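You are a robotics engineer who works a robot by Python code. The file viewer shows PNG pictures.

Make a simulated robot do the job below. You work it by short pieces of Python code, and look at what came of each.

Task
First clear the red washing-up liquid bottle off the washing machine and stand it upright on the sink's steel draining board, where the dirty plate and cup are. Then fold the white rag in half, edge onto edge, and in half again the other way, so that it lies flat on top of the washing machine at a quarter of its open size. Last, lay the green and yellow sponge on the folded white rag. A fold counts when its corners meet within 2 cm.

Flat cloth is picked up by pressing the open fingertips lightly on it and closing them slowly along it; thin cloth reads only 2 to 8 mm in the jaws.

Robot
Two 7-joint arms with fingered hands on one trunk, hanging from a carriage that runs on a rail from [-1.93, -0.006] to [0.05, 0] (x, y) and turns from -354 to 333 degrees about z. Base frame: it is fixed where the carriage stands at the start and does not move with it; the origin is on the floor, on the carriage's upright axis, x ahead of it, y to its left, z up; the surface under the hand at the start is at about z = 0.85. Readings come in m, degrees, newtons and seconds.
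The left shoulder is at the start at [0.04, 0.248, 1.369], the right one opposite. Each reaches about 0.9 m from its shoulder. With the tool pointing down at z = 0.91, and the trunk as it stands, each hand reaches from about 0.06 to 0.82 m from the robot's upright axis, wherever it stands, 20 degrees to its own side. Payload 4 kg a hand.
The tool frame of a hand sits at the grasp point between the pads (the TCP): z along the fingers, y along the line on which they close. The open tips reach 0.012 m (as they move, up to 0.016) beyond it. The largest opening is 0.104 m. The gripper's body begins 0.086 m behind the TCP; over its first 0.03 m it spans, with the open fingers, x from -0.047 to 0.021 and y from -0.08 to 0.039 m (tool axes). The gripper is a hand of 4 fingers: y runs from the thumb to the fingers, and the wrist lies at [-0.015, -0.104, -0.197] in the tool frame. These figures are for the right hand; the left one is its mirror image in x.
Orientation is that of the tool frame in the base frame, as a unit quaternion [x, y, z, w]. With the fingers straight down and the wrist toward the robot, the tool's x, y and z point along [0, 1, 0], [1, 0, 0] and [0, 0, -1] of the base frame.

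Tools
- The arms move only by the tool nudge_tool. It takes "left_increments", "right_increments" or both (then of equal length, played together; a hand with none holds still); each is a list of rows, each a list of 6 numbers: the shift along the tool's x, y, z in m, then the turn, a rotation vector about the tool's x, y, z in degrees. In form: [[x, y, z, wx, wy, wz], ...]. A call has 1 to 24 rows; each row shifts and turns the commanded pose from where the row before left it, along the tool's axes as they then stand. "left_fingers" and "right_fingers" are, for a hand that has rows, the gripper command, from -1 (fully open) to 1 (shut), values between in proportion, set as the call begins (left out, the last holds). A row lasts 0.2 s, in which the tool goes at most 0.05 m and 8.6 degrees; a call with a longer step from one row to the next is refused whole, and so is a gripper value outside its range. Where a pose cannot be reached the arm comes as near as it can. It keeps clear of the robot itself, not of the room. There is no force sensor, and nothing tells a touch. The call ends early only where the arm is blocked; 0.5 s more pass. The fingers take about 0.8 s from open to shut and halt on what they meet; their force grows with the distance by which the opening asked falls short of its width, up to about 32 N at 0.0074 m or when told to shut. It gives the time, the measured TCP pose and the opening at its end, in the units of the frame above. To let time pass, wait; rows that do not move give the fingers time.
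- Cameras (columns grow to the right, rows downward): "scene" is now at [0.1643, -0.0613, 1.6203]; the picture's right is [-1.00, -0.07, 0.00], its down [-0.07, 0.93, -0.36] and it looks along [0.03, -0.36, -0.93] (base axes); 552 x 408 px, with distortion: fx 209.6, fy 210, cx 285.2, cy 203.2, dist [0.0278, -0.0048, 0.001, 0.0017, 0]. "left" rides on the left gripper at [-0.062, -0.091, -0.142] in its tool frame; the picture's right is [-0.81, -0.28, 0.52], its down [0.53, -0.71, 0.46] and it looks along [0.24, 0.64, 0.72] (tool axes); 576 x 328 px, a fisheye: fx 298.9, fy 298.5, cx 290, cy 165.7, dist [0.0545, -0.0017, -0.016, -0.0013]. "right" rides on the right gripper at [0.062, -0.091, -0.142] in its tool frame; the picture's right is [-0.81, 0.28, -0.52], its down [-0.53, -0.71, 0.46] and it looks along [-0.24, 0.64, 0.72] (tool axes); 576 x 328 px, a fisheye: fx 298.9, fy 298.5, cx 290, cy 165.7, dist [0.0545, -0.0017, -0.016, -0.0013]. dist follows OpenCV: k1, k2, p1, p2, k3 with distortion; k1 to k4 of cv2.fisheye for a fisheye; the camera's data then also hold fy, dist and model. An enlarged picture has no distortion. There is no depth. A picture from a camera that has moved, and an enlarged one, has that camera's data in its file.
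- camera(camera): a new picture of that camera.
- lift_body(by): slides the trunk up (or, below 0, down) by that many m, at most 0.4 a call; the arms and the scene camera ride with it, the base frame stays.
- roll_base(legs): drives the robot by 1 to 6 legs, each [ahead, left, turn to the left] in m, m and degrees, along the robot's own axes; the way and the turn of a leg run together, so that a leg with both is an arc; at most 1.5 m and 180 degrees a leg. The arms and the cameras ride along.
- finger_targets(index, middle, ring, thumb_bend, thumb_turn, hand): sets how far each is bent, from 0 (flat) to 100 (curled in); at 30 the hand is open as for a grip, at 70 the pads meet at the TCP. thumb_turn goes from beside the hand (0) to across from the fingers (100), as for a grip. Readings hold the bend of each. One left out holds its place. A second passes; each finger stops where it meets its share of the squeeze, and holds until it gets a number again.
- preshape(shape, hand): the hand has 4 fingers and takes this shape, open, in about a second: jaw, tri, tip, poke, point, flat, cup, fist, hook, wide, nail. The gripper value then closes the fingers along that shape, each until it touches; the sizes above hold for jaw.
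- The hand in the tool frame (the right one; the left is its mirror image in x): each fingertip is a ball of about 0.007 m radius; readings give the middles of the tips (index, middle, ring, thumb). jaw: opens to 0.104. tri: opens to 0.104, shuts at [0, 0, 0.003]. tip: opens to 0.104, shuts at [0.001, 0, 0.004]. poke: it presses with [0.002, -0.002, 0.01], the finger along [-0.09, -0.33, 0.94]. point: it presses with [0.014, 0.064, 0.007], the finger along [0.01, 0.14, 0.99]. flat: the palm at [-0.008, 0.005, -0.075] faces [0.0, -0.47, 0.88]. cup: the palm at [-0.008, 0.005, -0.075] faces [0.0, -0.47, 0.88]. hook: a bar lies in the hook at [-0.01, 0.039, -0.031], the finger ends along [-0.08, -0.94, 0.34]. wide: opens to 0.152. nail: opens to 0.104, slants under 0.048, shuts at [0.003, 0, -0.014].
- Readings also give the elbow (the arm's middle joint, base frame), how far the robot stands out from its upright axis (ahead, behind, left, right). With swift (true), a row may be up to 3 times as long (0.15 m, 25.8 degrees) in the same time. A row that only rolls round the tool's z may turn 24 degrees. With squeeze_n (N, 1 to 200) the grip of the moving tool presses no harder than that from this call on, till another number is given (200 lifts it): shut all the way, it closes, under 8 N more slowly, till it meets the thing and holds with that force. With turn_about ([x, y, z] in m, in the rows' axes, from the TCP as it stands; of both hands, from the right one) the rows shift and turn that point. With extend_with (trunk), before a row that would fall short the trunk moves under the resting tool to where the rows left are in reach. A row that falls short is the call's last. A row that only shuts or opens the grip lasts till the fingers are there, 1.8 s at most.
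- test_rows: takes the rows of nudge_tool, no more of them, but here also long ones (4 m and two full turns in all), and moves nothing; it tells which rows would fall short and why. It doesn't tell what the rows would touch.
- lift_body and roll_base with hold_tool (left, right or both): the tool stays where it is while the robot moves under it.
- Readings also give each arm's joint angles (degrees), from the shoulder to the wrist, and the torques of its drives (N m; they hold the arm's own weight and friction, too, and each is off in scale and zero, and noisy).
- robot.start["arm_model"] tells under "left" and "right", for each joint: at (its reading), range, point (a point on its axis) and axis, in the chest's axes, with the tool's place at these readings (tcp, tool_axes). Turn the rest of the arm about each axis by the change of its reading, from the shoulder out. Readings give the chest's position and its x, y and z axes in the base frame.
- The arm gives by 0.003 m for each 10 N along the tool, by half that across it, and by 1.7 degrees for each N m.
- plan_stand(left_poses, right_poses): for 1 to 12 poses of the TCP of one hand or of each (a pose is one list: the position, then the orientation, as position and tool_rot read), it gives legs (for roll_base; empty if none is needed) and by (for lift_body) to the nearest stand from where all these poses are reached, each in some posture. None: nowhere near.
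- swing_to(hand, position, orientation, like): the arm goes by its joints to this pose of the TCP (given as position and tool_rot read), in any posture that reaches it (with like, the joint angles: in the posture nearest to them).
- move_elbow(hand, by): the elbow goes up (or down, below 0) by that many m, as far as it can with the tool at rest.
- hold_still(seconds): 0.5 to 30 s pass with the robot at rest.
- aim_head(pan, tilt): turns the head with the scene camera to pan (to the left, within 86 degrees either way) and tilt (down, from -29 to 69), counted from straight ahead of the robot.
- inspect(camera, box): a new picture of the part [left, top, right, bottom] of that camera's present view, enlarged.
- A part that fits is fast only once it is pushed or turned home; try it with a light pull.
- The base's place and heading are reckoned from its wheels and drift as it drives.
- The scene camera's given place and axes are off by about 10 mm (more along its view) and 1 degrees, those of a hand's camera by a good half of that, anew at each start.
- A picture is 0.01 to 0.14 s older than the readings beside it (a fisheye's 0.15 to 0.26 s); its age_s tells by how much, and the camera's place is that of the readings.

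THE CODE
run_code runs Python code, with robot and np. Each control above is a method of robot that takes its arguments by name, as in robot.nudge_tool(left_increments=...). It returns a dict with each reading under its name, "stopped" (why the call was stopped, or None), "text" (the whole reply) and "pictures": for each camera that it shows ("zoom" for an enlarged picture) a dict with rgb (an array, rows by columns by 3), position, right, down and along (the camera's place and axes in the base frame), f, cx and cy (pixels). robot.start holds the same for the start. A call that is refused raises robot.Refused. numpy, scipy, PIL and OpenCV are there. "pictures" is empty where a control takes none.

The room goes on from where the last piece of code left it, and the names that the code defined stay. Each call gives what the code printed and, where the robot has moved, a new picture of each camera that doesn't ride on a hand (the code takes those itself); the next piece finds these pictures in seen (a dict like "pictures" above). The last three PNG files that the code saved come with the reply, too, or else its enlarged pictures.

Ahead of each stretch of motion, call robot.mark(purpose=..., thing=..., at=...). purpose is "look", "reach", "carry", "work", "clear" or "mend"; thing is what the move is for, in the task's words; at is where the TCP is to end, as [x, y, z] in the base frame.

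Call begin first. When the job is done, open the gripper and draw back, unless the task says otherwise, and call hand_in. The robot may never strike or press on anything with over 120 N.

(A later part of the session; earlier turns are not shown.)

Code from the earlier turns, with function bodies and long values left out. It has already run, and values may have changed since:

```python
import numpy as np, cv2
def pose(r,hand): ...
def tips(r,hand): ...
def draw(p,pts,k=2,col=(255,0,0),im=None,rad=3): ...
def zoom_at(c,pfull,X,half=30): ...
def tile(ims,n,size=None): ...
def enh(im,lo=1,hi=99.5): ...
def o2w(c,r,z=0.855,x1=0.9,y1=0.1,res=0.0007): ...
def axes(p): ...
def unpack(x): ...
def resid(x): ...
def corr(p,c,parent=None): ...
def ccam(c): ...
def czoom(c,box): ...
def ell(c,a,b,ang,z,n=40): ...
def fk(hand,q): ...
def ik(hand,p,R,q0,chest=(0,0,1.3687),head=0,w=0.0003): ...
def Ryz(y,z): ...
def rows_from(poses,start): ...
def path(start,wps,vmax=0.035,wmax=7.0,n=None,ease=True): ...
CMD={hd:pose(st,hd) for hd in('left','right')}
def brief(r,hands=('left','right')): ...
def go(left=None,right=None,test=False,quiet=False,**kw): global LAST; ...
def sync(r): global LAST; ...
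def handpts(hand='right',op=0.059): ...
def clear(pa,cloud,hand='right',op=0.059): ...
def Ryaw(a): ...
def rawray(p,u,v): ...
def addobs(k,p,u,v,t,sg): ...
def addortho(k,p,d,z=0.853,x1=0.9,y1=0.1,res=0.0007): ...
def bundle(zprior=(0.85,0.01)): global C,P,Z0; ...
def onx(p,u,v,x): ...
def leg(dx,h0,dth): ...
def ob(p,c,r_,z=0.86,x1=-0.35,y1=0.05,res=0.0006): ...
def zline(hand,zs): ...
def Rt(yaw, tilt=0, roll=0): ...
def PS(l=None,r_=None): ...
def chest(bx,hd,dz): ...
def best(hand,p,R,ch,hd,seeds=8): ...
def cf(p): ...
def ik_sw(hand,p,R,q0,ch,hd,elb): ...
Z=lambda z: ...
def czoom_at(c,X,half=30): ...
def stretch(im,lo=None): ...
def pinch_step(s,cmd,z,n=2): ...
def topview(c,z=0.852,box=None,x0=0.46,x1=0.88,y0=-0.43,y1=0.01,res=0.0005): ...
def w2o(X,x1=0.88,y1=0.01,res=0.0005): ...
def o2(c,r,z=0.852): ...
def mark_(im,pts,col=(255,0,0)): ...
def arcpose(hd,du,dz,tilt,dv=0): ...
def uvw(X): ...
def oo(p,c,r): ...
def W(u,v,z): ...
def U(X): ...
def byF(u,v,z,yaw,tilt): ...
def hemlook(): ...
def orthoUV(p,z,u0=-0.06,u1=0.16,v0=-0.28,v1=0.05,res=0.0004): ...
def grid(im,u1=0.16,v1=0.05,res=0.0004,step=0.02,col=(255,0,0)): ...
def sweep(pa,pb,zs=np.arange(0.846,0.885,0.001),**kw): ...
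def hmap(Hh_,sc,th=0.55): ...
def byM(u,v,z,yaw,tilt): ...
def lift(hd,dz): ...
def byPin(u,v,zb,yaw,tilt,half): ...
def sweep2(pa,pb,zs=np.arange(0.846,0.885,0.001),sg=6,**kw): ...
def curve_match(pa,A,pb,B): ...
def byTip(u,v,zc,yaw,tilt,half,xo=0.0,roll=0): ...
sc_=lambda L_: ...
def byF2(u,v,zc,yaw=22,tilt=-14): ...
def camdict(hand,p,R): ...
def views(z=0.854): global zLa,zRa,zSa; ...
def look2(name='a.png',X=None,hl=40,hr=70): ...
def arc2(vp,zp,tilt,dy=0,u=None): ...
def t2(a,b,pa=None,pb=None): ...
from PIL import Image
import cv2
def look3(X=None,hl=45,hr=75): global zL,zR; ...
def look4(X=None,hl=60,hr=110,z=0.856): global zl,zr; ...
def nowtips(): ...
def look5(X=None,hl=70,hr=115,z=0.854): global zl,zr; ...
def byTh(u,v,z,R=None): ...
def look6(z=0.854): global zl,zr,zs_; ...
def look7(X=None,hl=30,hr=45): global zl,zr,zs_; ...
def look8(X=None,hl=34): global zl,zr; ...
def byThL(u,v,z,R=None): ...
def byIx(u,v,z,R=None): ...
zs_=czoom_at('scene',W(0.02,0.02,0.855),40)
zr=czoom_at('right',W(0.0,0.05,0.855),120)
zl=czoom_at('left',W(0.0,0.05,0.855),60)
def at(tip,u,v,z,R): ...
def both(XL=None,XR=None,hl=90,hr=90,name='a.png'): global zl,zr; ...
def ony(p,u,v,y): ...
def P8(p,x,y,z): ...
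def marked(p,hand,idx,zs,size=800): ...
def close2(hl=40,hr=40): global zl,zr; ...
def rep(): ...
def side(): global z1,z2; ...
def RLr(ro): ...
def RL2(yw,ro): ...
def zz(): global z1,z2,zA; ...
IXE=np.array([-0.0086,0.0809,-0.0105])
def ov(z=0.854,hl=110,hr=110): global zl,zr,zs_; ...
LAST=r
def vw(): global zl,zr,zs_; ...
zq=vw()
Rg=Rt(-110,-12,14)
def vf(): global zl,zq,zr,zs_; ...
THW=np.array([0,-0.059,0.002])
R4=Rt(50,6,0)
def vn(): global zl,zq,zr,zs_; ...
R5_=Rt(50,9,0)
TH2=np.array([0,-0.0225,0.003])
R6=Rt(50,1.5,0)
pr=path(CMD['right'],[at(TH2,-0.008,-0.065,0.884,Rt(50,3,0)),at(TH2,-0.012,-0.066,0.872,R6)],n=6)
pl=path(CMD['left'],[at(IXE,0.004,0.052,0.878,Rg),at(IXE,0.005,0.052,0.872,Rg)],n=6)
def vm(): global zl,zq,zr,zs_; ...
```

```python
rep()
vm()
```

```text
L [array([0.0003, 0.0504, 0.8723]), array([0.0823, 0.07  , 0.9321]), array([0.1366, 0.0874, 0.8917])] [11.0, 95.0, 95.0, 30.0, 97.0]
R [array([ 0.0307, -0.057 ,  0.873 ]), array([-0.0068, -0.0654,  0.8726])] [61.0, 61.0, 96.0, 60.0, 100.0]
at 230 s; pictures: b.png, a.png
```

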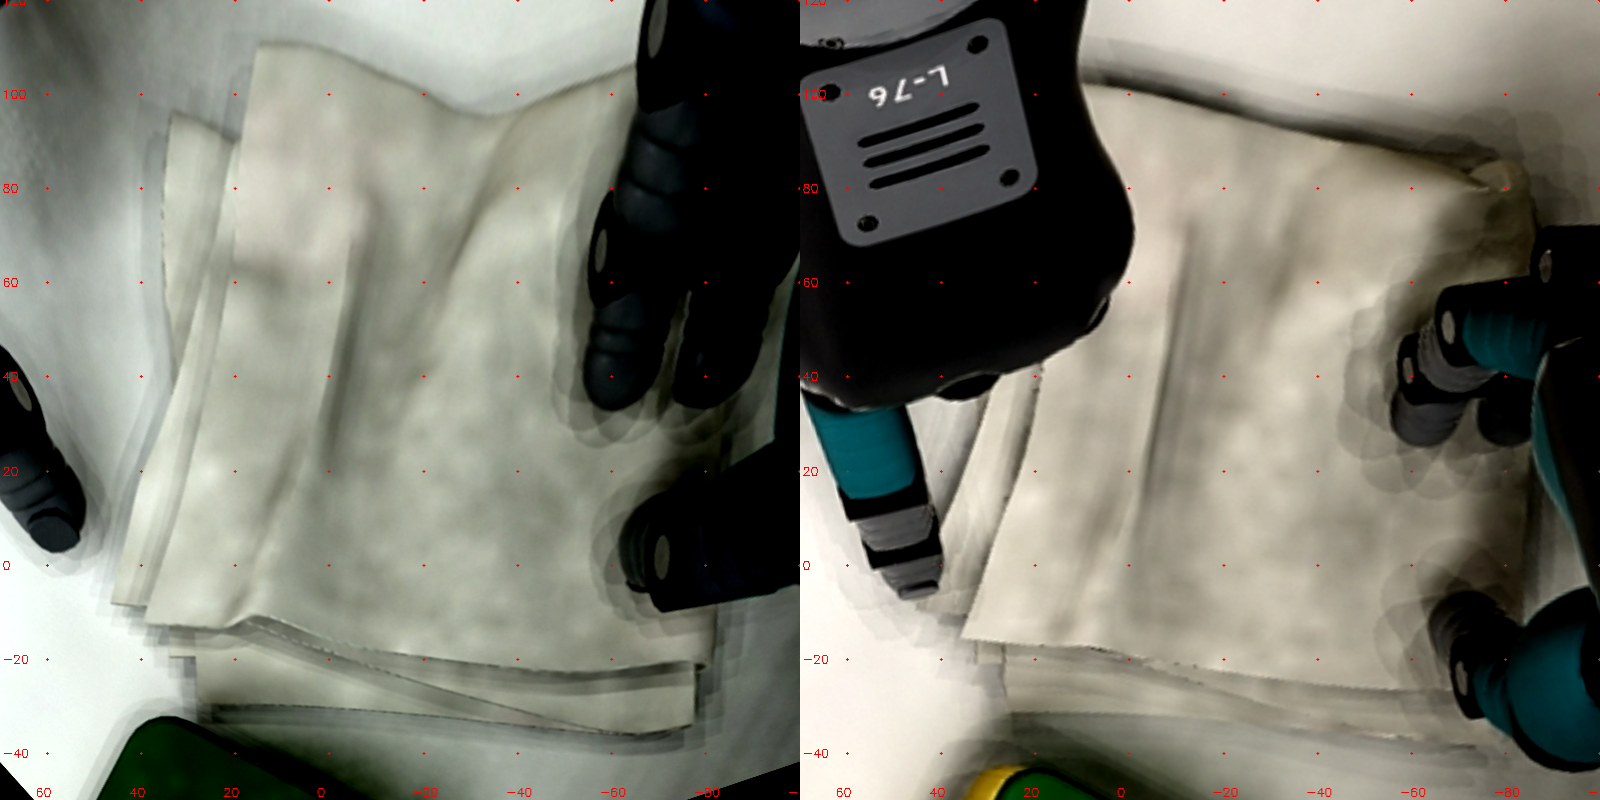

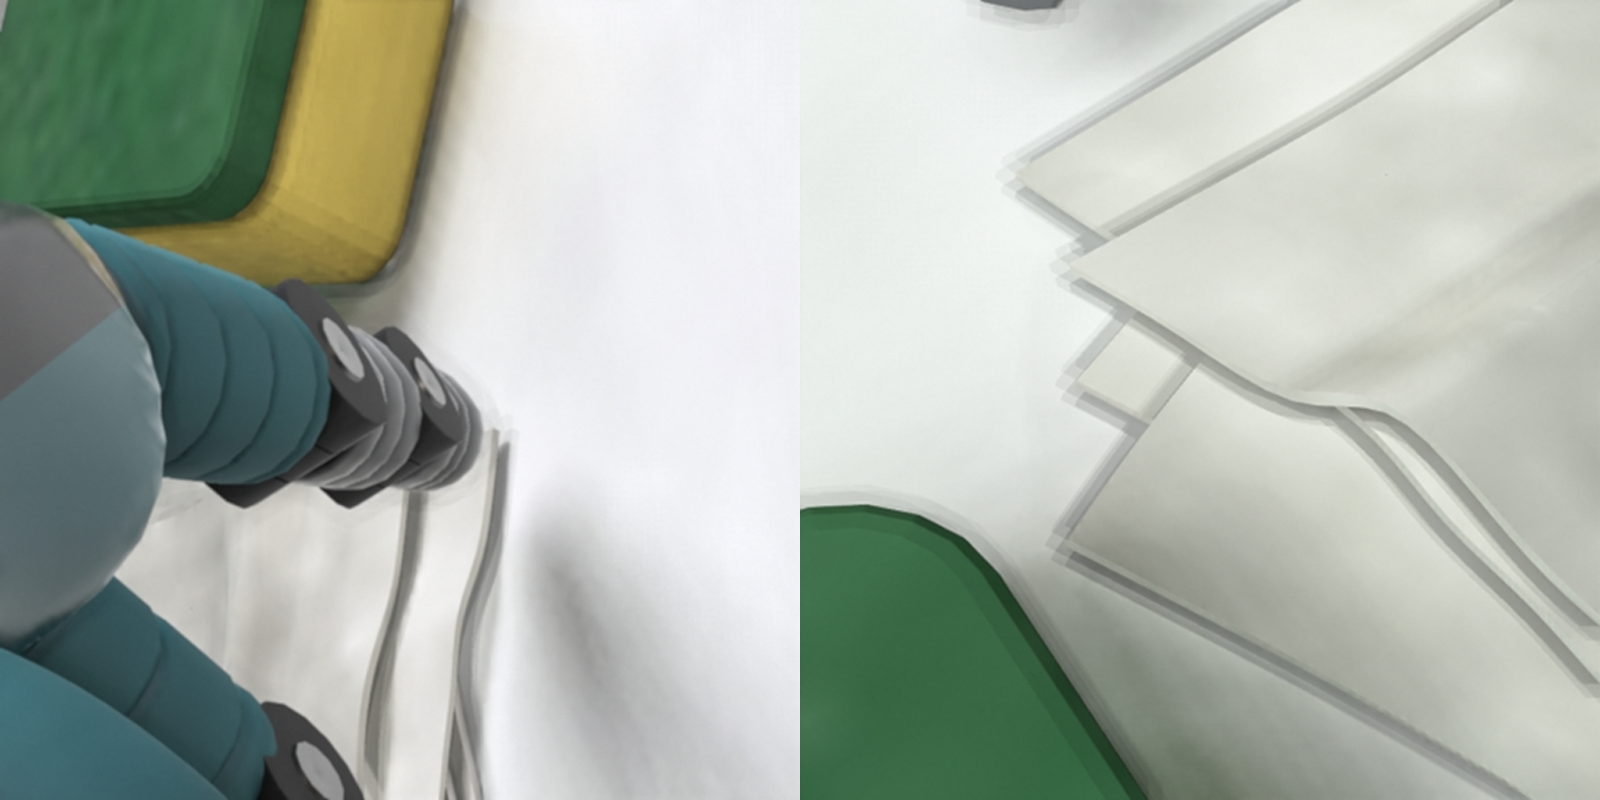

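```python
robot.mark(purpose="mend",thing="white rag",at=list(W(-0.018,0.04,0.857)))
L=path(CMD['left'],[at(IXE,0.002,0.0435,0.864,Rg),at(IXE,0.002,0.043,0.857,Rg)],n=4)
Rr=path(CMD['right'],[at(TH2,-0.010,-0.066,0.866,R6),at(TH2,-0.012,-0.066,0.8615,R6)],n=4)
go(left=L,right=Rr,right_fingers=0.42)
rep();vm()
```

```text
t 231.4 stopped None base [0.0483, 0.0002, -4.4] chest [0.044, -0.0003, 1.2695]
left [ 0.4594 -0.0584  0.8673] err [-0.0004 -0.001   0.0014] 0.18 w 0.1286 q [62.0, 28.7, -89.6, 105.3, 64.7, -56.1, -34.2] elbow [0.3771, 0.3515, 1.1271]
right [ 0.5106 -0.1945  0.8655] err [-0.0005 -0.0015  0.0004] 0.2 w 0.0315 q [9.1, 29.7, -19.9, 109.4, 49.7, -70.8, -27.5] elbow [0.1266, -0.4079, 0.9893]
L [array([-0.0012,  0.0422,  0.8586]), array([0.0807, 0.0619, 0.9184]), array([0.1351, 0.0793, 0.878 ])] [11.0, 95.0, 95.0, 30.0, 97.0]
R [array([ 0.0309, -0.0582,  0.8621]), array([-0.0132, -0.0665,  0.8618])] [58.0, 58.0, 95.0, 57.0, 100.0]
at 231 s; pictures: scene, b.png, a.png
```

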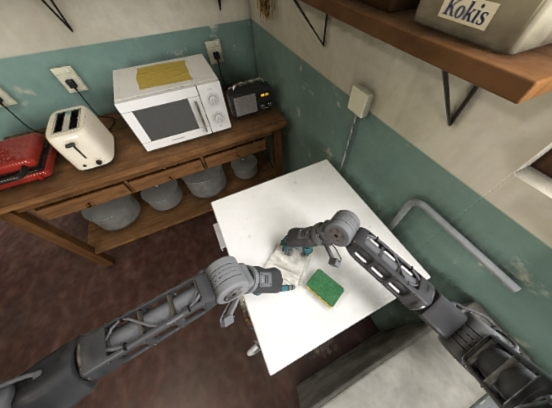

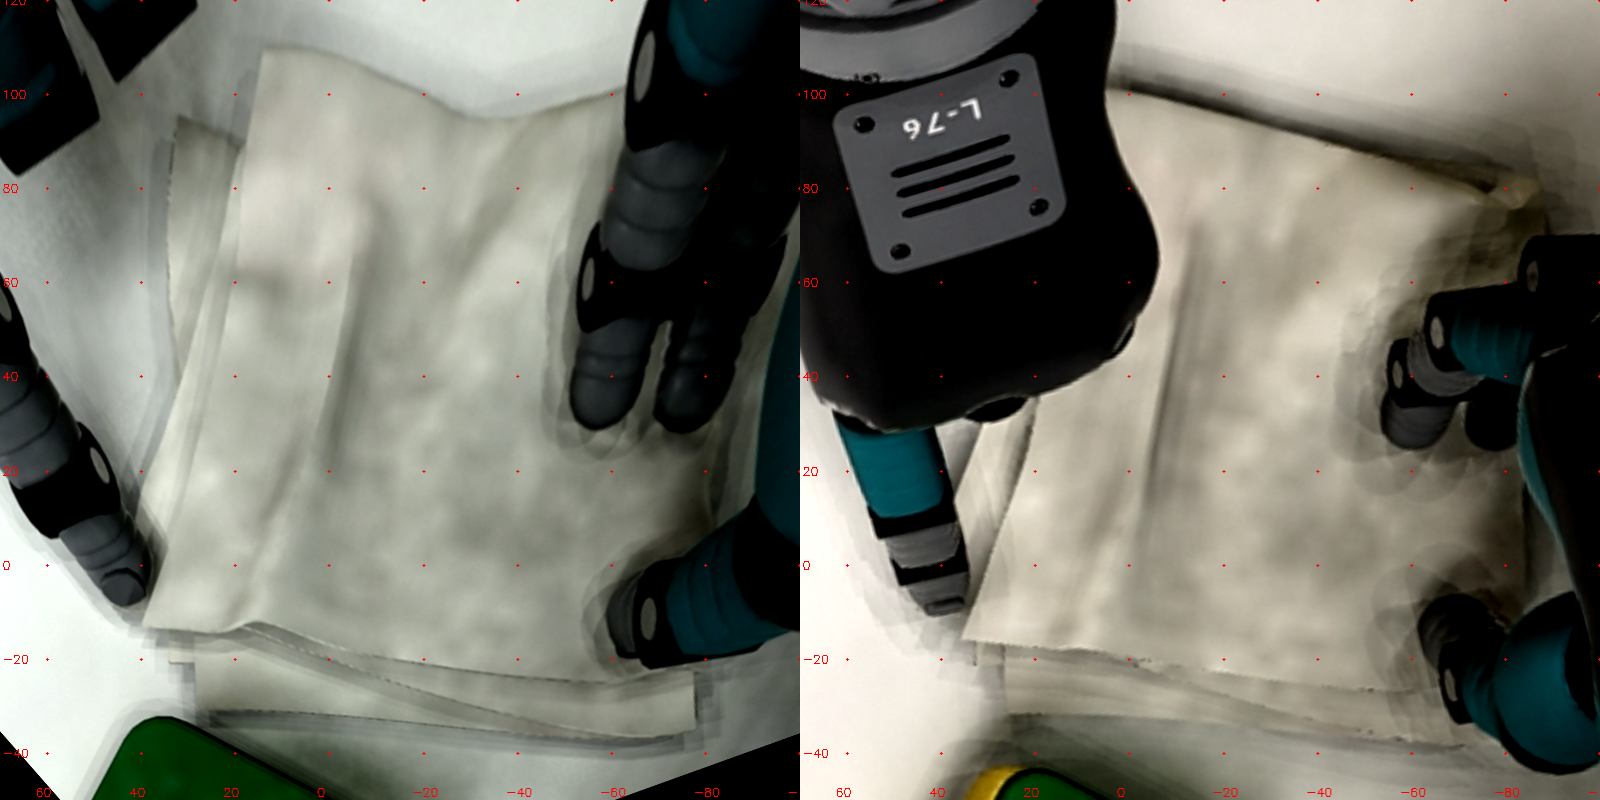

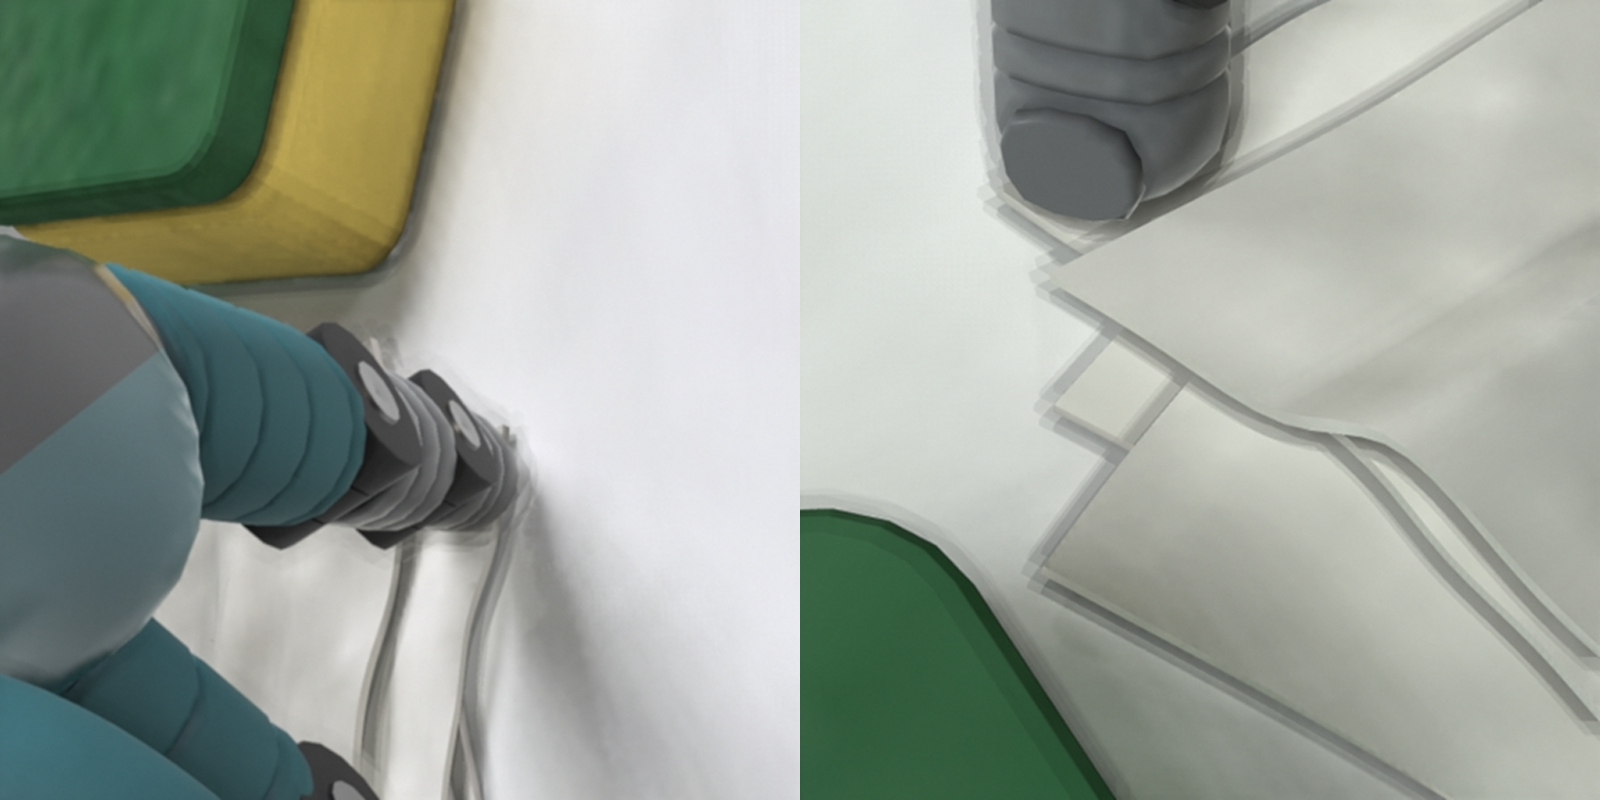

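```python
L=path(CMD['left'],[at(IXE,-0.011,0.042,0.8568,Rg)],n=5)
go(left=L)
rep();vm()
```

```text
t 233.3 stopped None base [0.0483, 0.0002, -4.4] chest [0.0441, -0.0003, 1.2694]
left [ 0.4534 -0.0696  0.8658] err [ 0.0011 -0.0015  0.0001] 0.37 w 0.1286 q [61.6, 27.2, -89.8, 105.2, 63.4, -56.4, -32.5] elbow [0.3794, 0.3415, 1.1262]
L [array([-0.0137,  0.0399,  0.8574]), array([0.0685, 0.0594, 0.9169]), array([0.1227, 0.0766, 0.8763])] [11.0, 95.0, 95.0, 30.0, 97.0]
R [array([ 0.0311, -0.0584,  0.8623]), array([-0.0129, -0.0667,  0.862 ])] [58.0, 58.0, 95.0, 58.0, 100.0]
at 233 s; pictures: scene, b.png, a.png
```

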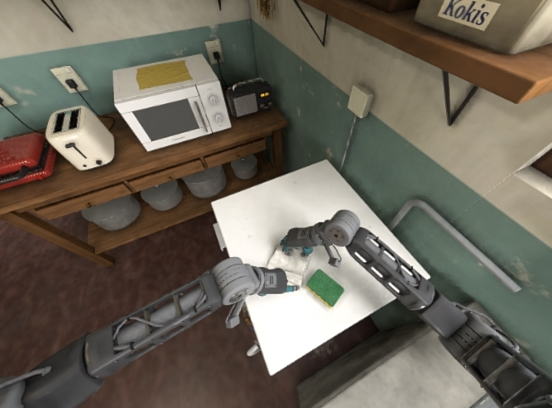

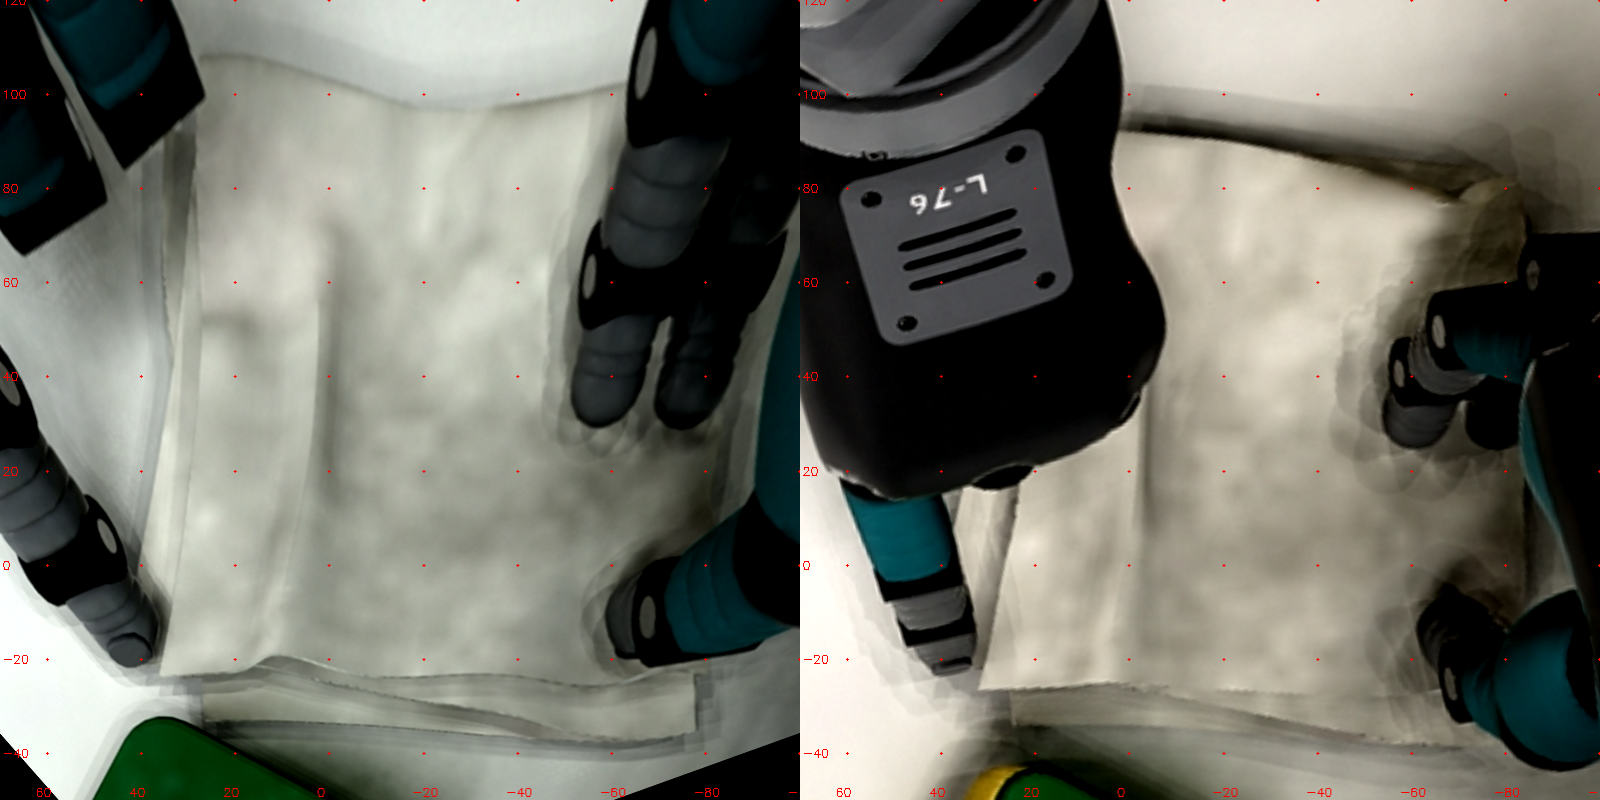

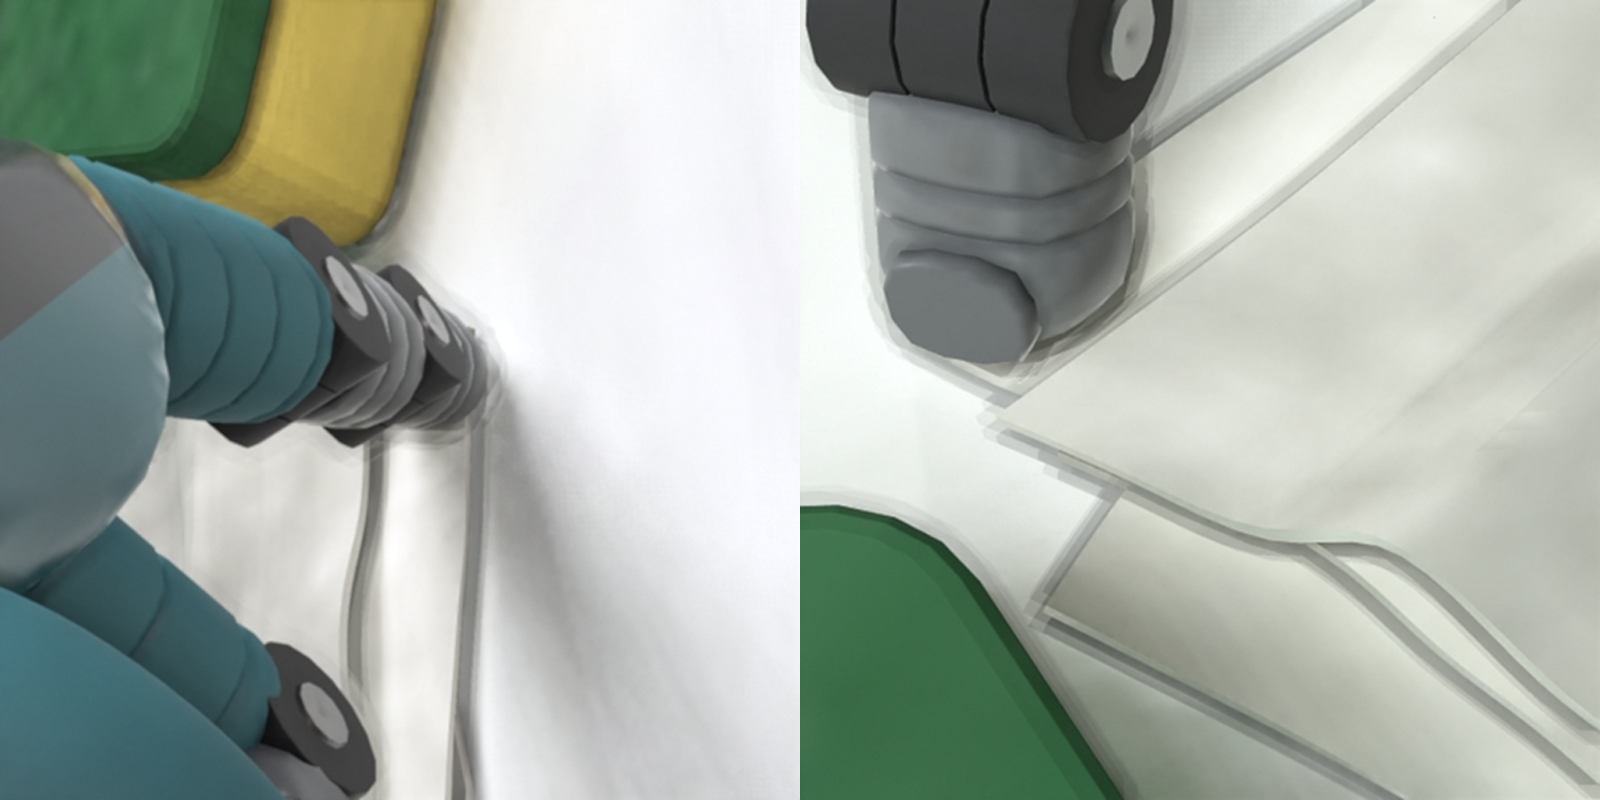

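```python
L=path(CMD['left'],[at(IXE,-0.014,0.0355,0.857,Rg)],n=4)
go(left=L)
rep();vm()
```

```text
t 234.5 stopped None base [0.0483, 0.0002, -4.4] chest [0.044, -0.0003, 1.2694]
left [ 0.4558 -0.0754  0.8653] err [ 0.0005 -0.0009 -0.0006] 0.38 w 0.1293 q [61.7, 25.9, -89.6, 103.8, 63.7, -56.4, -32.9] elbow [0.3811, 0.341, 1.1259]
L [array([-0.0169,  0.0341,  0.8566]), array([0.0655, 0.0538, 0.9164]), array([0.1198, 0.0709, 0.8758])] [11.0, 95.0, 95.0, 30.0, 97.0]
R [array([ 0.0311, -0.0582,  0.8623]), array([-0.013 , -0.0665,  0.862 ])] [58.0, 58.0, 95.0, 58.0, 100.0]
at 235 s; pictures: scene, b.png, a.png
```

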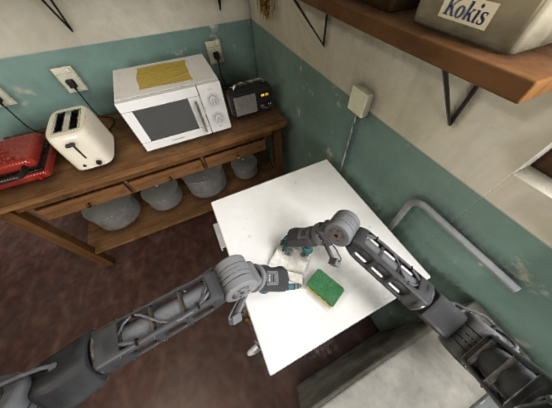

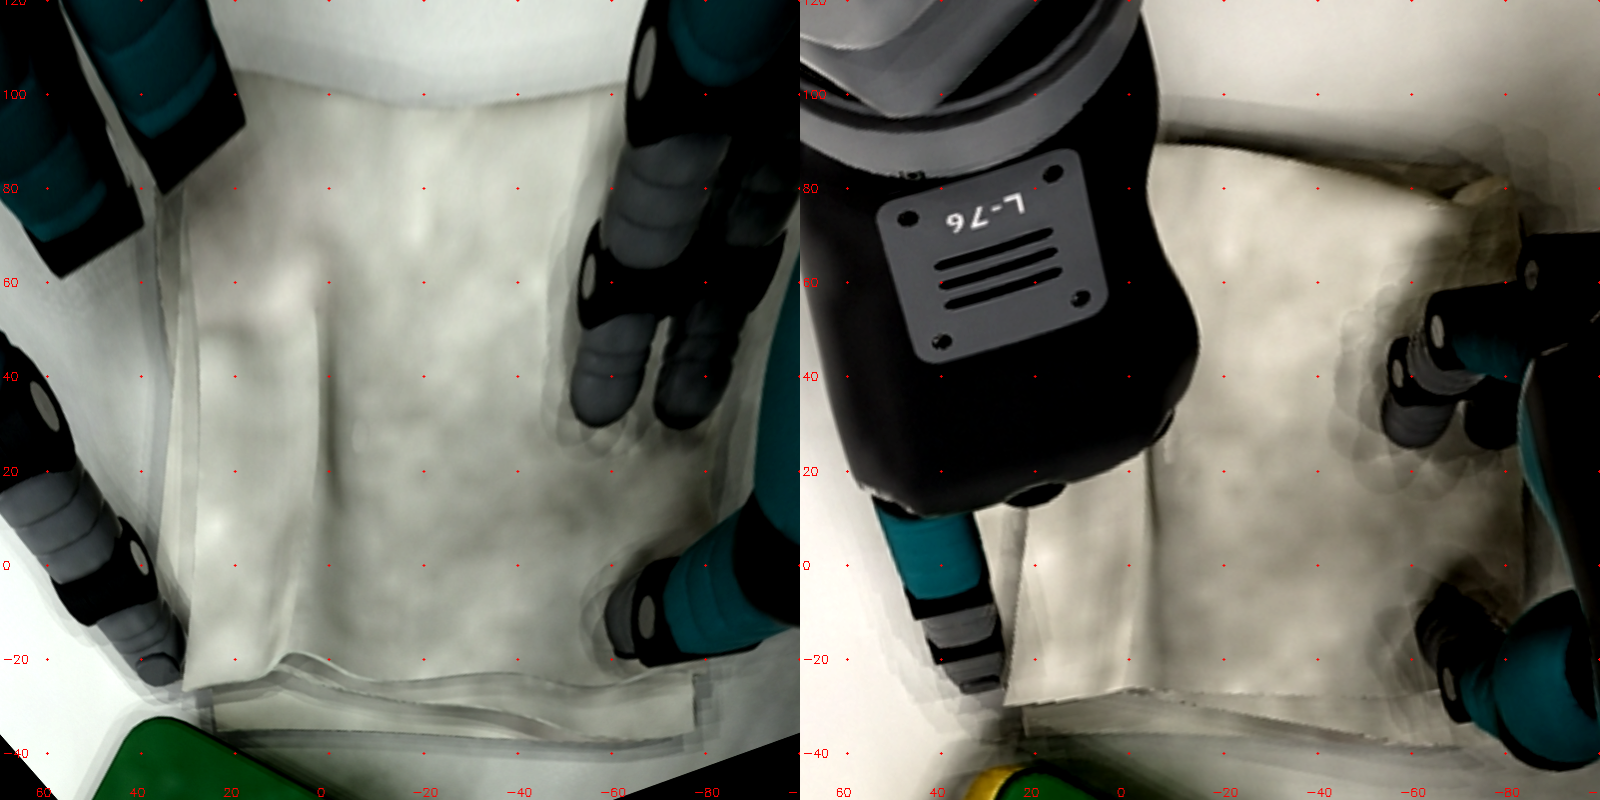

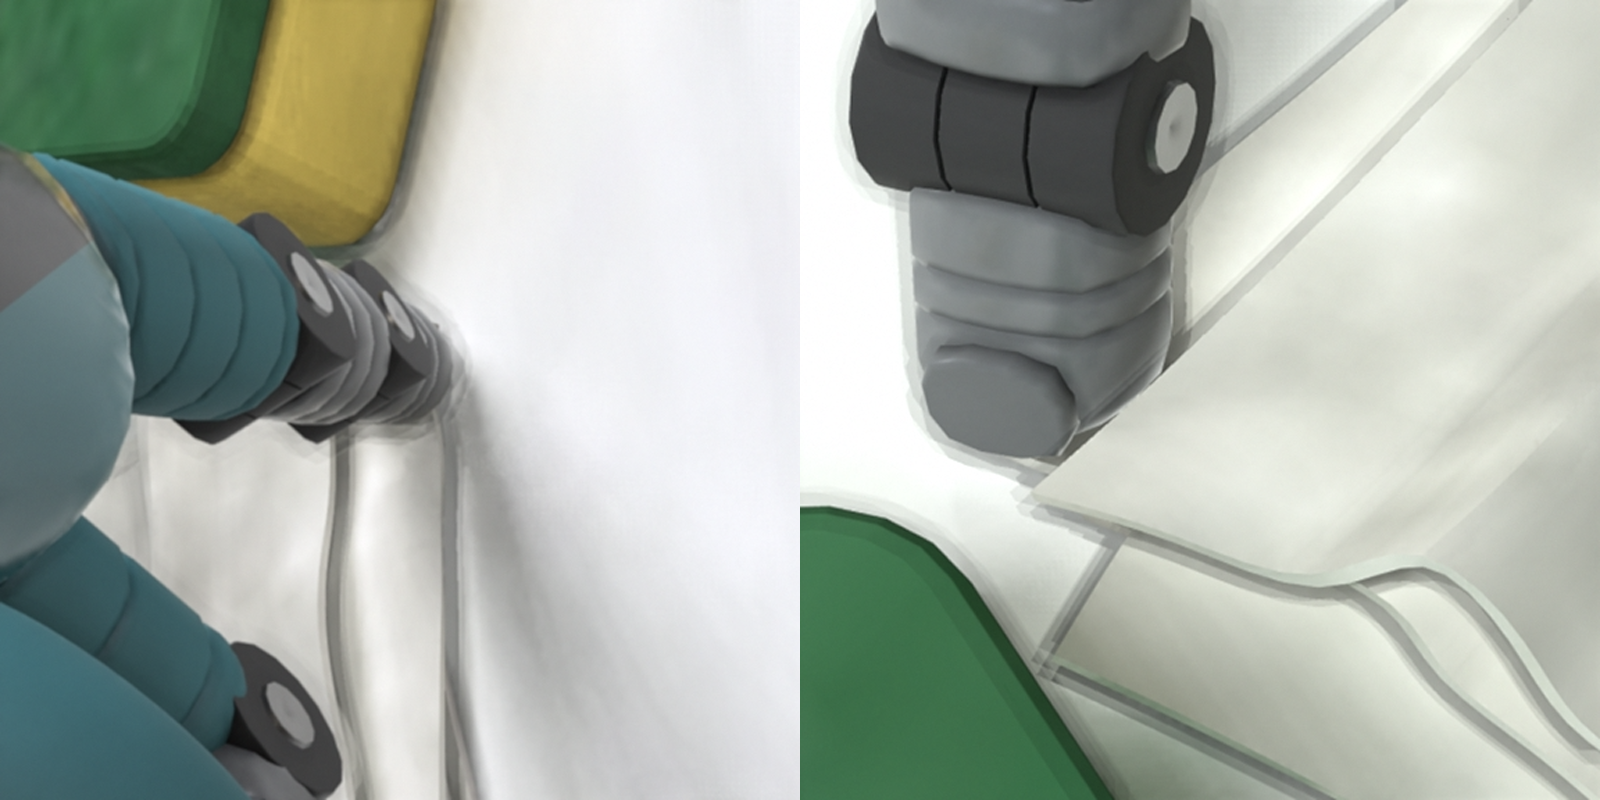

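```python
L=path(CMD['left'],[at(IXE,-0.0195,0.034,0.8576,Rg)],n=4)
go(left=L)
rep();vm()
```

```text
t 235.6 stopped None base [0.0483, 0.0002, -4.4] chest [0.0441, -0.0003, 1.2694]
left [ 0.4541 -0.0807  0.8664] err [ 0.0011 -0.001  -0.0001] 0.37 w 0.1289 q [61.6, 25.1, -89.6, 103.7, 63.2, -56.7, -32.0] elbow [0.378, 0.3328, 1.121]
L [array([-0.0218,  0.0316,  0.858 ]), array([0.0604, 0.0517, 0.9175]), array([0.1146, 0.0689, 0.8769])] [11.0, 95.0, 95.0, 30.0, 97.0]
R [array([ 0.0321, -0.0574,  0.8631]), array([-0.0119, -0.0657,  0.8628])] [58.0, 58.0, 95.0, 60.0, 100.0]
at 236 s; pictures: scene, b.png, a.png
```

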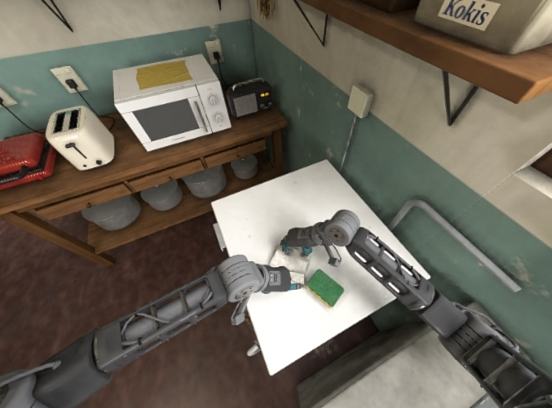

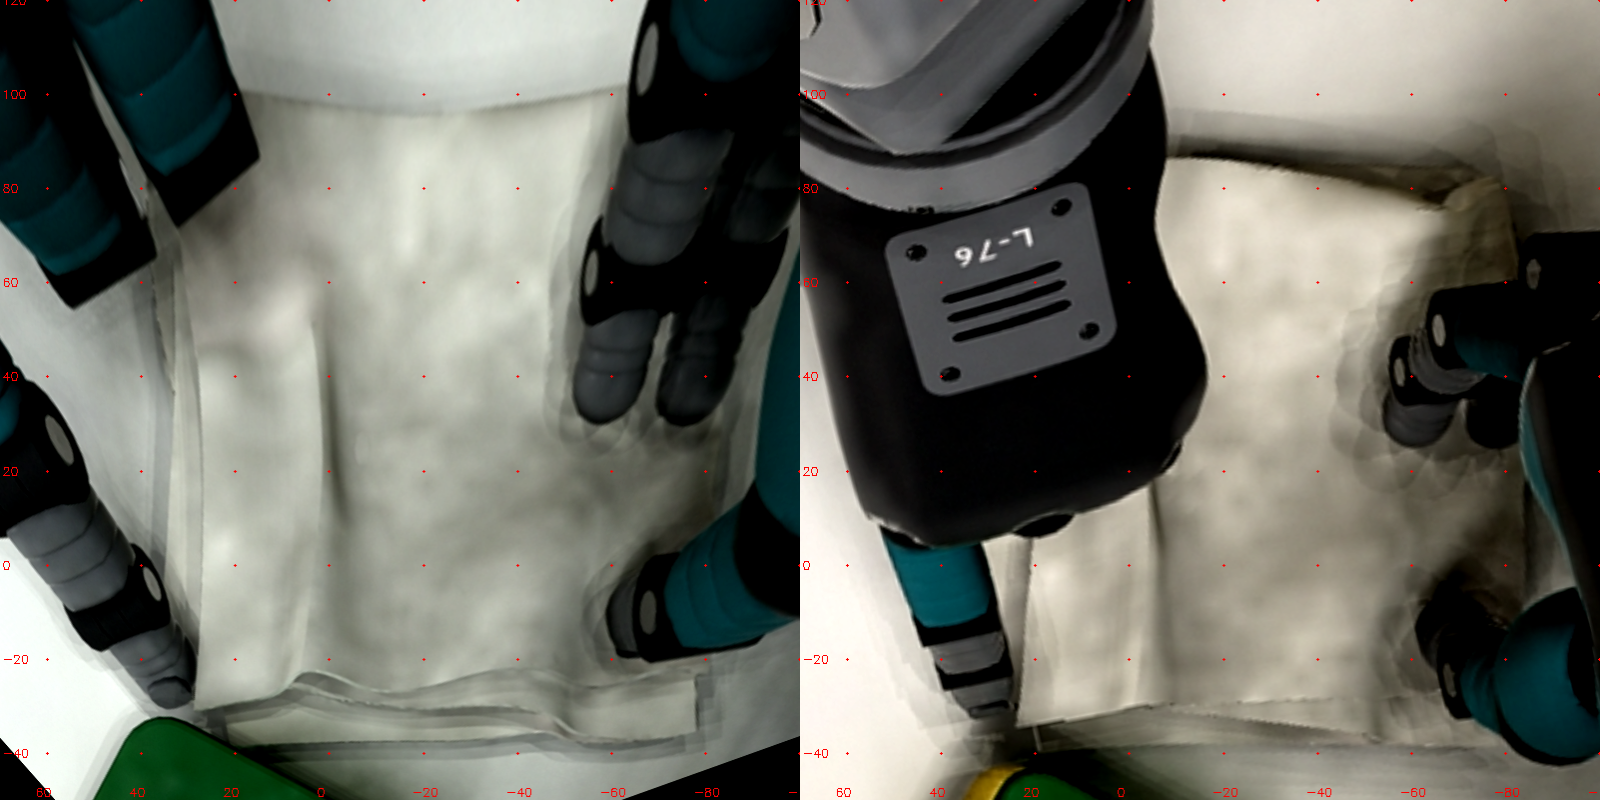

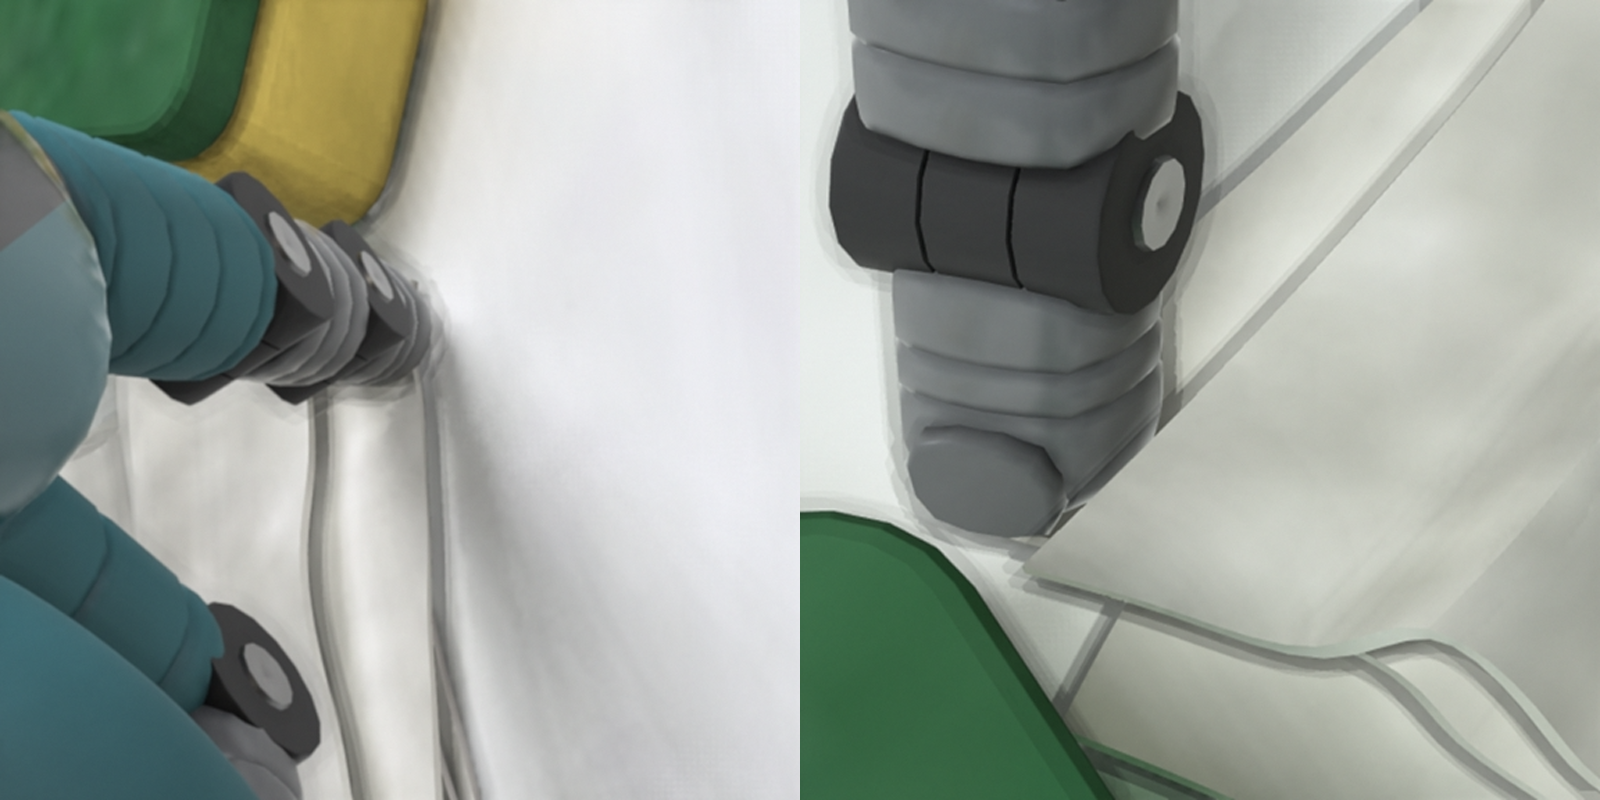

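```python
robot.mark(purpose="clear",thing="white rag",at=list(W(-0.01,0.07,0.89)))
L=path(CMD['left'],[at(IXE,-0.0195,0.035,0.864,Rg),at(IXE,-0.015,0.045,0.876,Rg),at(IXE,-0.005,0.075,0.885,Rg)],n=7)
Rr=[CMD['right']]*3+path(CMD['right'],[at(TH2,-0.012,-0.066,0.876,R6)],n=4)
go(left=L,right=Rr,right_fingers=0.42)
rep();vm()
```

```text
t 237.3 stopped None base [0.0483, 0.0002, -4.5] chest [0.0437, -0.0003, 1.2694]
left [ 0.4299 -0.0449  0.8932] err [-0.0008 -0.0026 -0.0007] 0.17 w 0.1286 q [63.4, 32.7, -89.5, 114.3, 63.3, -58.5, -29.1] elbow [0.373, 0.3747, 1.1393]
right [ 0.5108 -0.1924  0.8795] err [-0.0003  0.0006 -0.0001] 0.31 w 0.0305 q [9.7, 29.4, -19.1, 110.6, 49.8, -72.9, -26.7] elbow [0.1297, -0.406, 0.9906]
L [array([-0.0097,  0.0729,  0.8846]), array([0.0723, 0.0931, 0.9443]), array([0.1266, 0.1106, 0.9039])] [11.0, 95.0, 95.0, 30.0, 97.0]
R [array([ 0.0326, -0.057 ,  0.8761]), array([-0.0114, -0.0654,  0.8757])] [58.0, 58.0, 95.0, 59.0, 100.0]
at 237 s; pictures: scene, b.png, a.png
```

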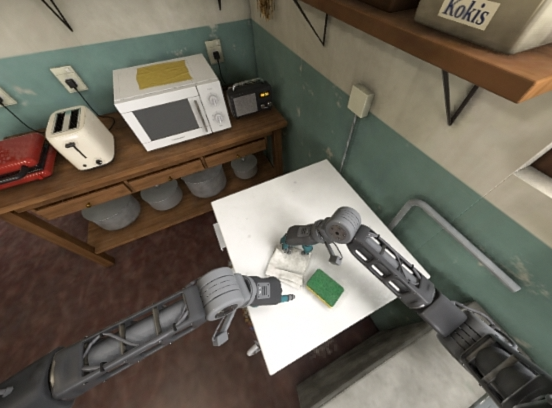

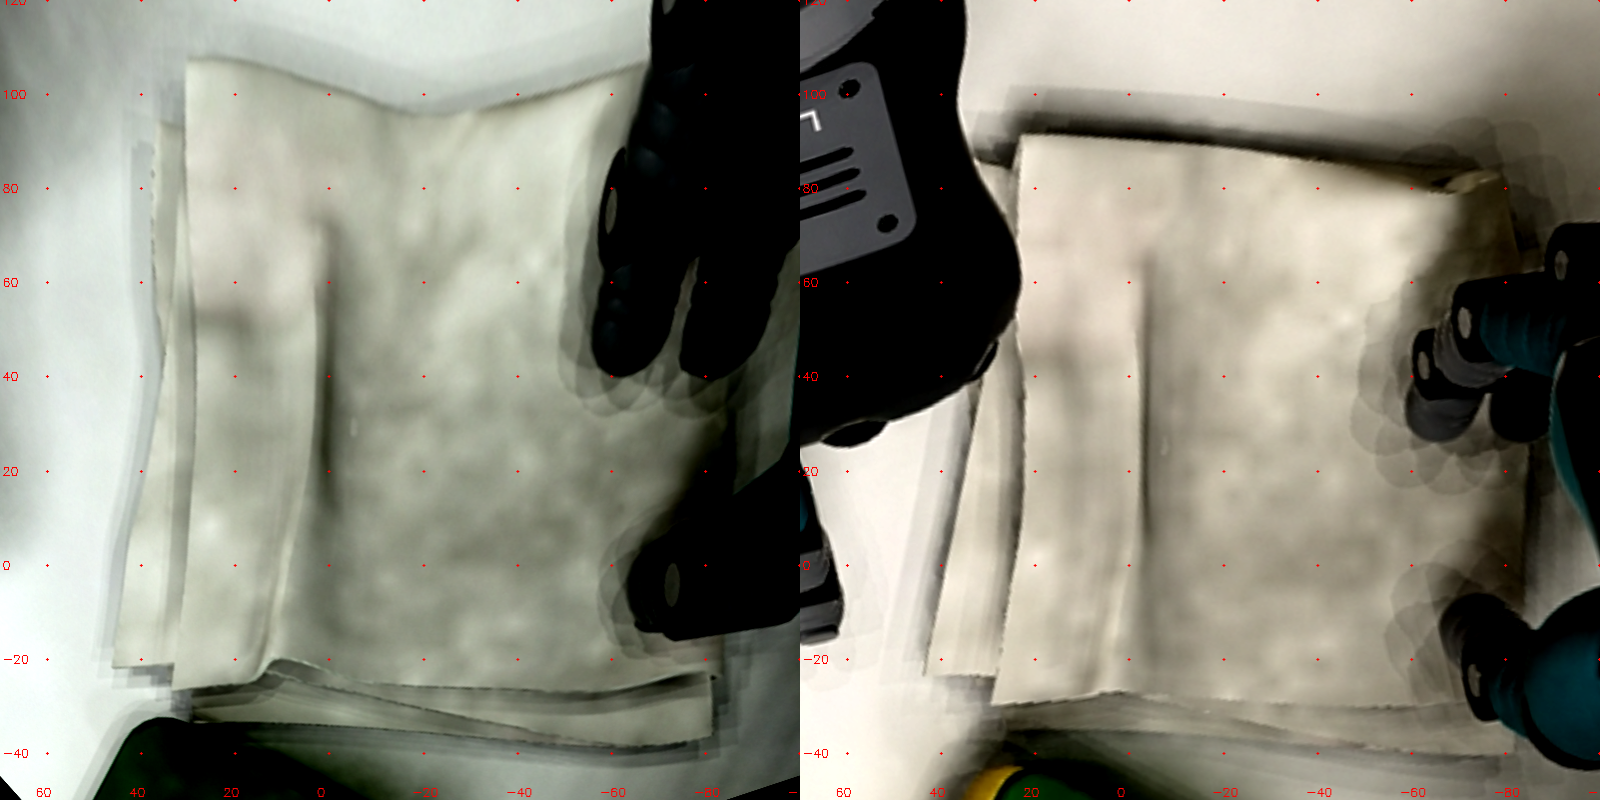

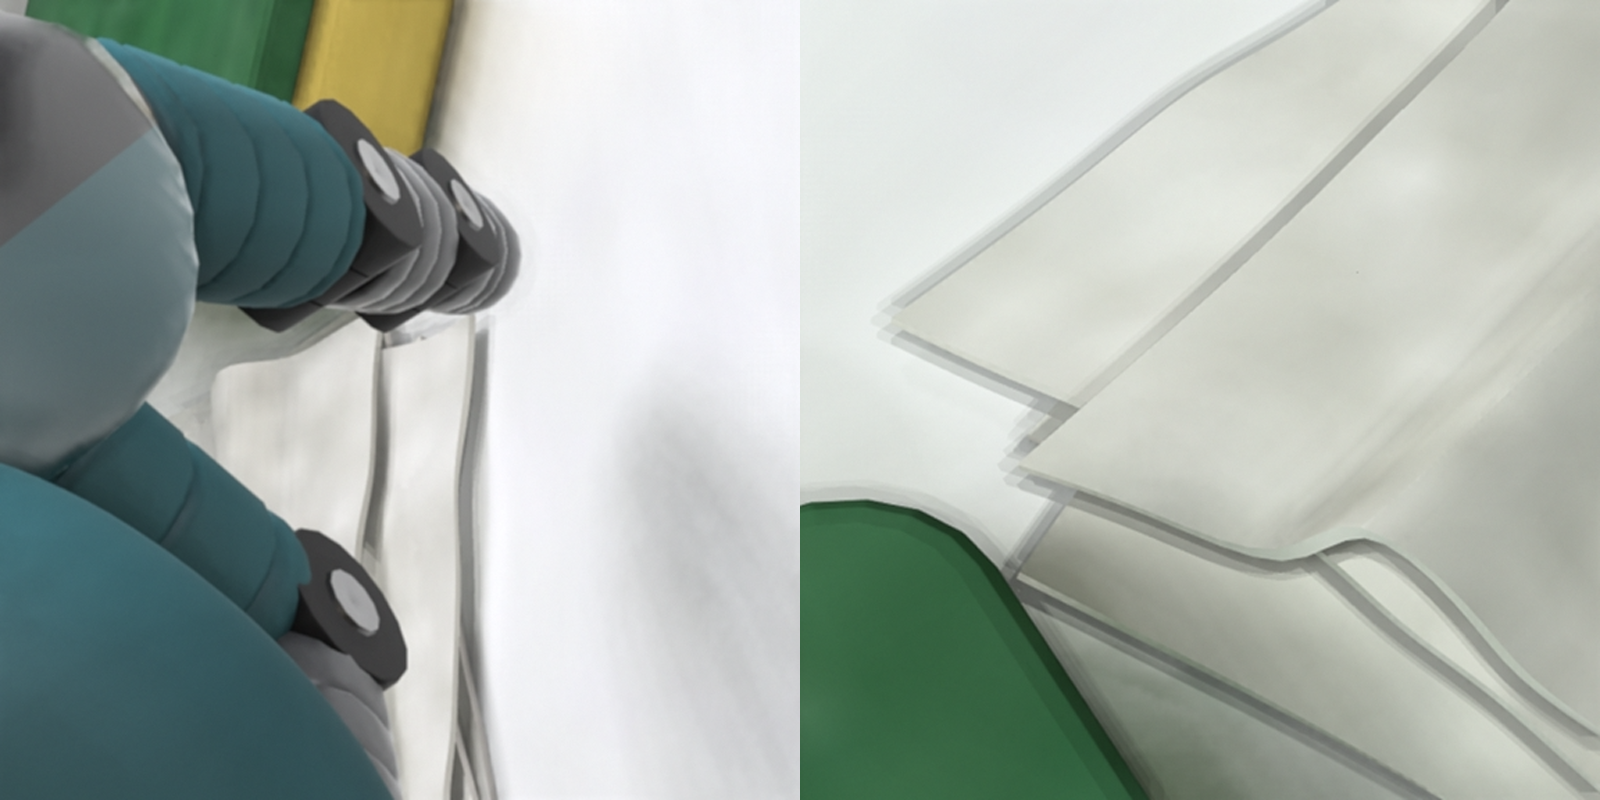

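```python
robot.mark(purpose="mend",thing="white rag",at=list(W(-0.025,0.042,0.857)))
L=path(CMD['left'],[at(IXE,-0.009,0.046,0.870,Rg),at(IXE,-0.0105,0.043,0.862,Rg),at(IXE,-0.0105,0.043,0.857,Rg)],n=6)
Rr=[CMD['right']]*2+path(CMD['right'],[at(TH2,-0.012,-0.066,0.8605,R6)],n=4)
go(left=L,right=Rr,right_fingers=0.42)
rep();vm()
```

```text
t 238.8 stopped None base [0.0483, 0.0002, -4.5] chest [0.044, -0.0004, 1.2695]
left [ 0.4527 -0.0679  0.8661] err [ 0.0009 -0.0009  0.0002] 0.27 w 0.1289 q [61.9, 27.3, -90.1, 105.4, 63.5, -56.2, -32.5] elbow [0.3779, 0.343, 1.1287]
right [ 0.5097 -0.1943  0.864 ] err [-0.0014 -0.0013 -0.0001] 0.31 w 0.0306 q [8.8, 29.2, -19.5, 109.4, 49.4, -71.1, -27.8] elbow [0.1243, -0.4038, 0.989]
L [array([-0.0136,  0.0409,  0.857 ]), array([0.0693, 0.0609, 0.9172]), array([0.1235, 0.0783, 0.8767])] [11.0, 95.0, 95.0, 30.0, 97.0]
R [array([ 0.0305, -0.0575,  0.8606]), array([-0.0136, -0.0656,  0.8602])] [58.0, 58.0, 95.0, 58.0, 100.0]
at 239 s; pictures: scene, b.png, a.png
```

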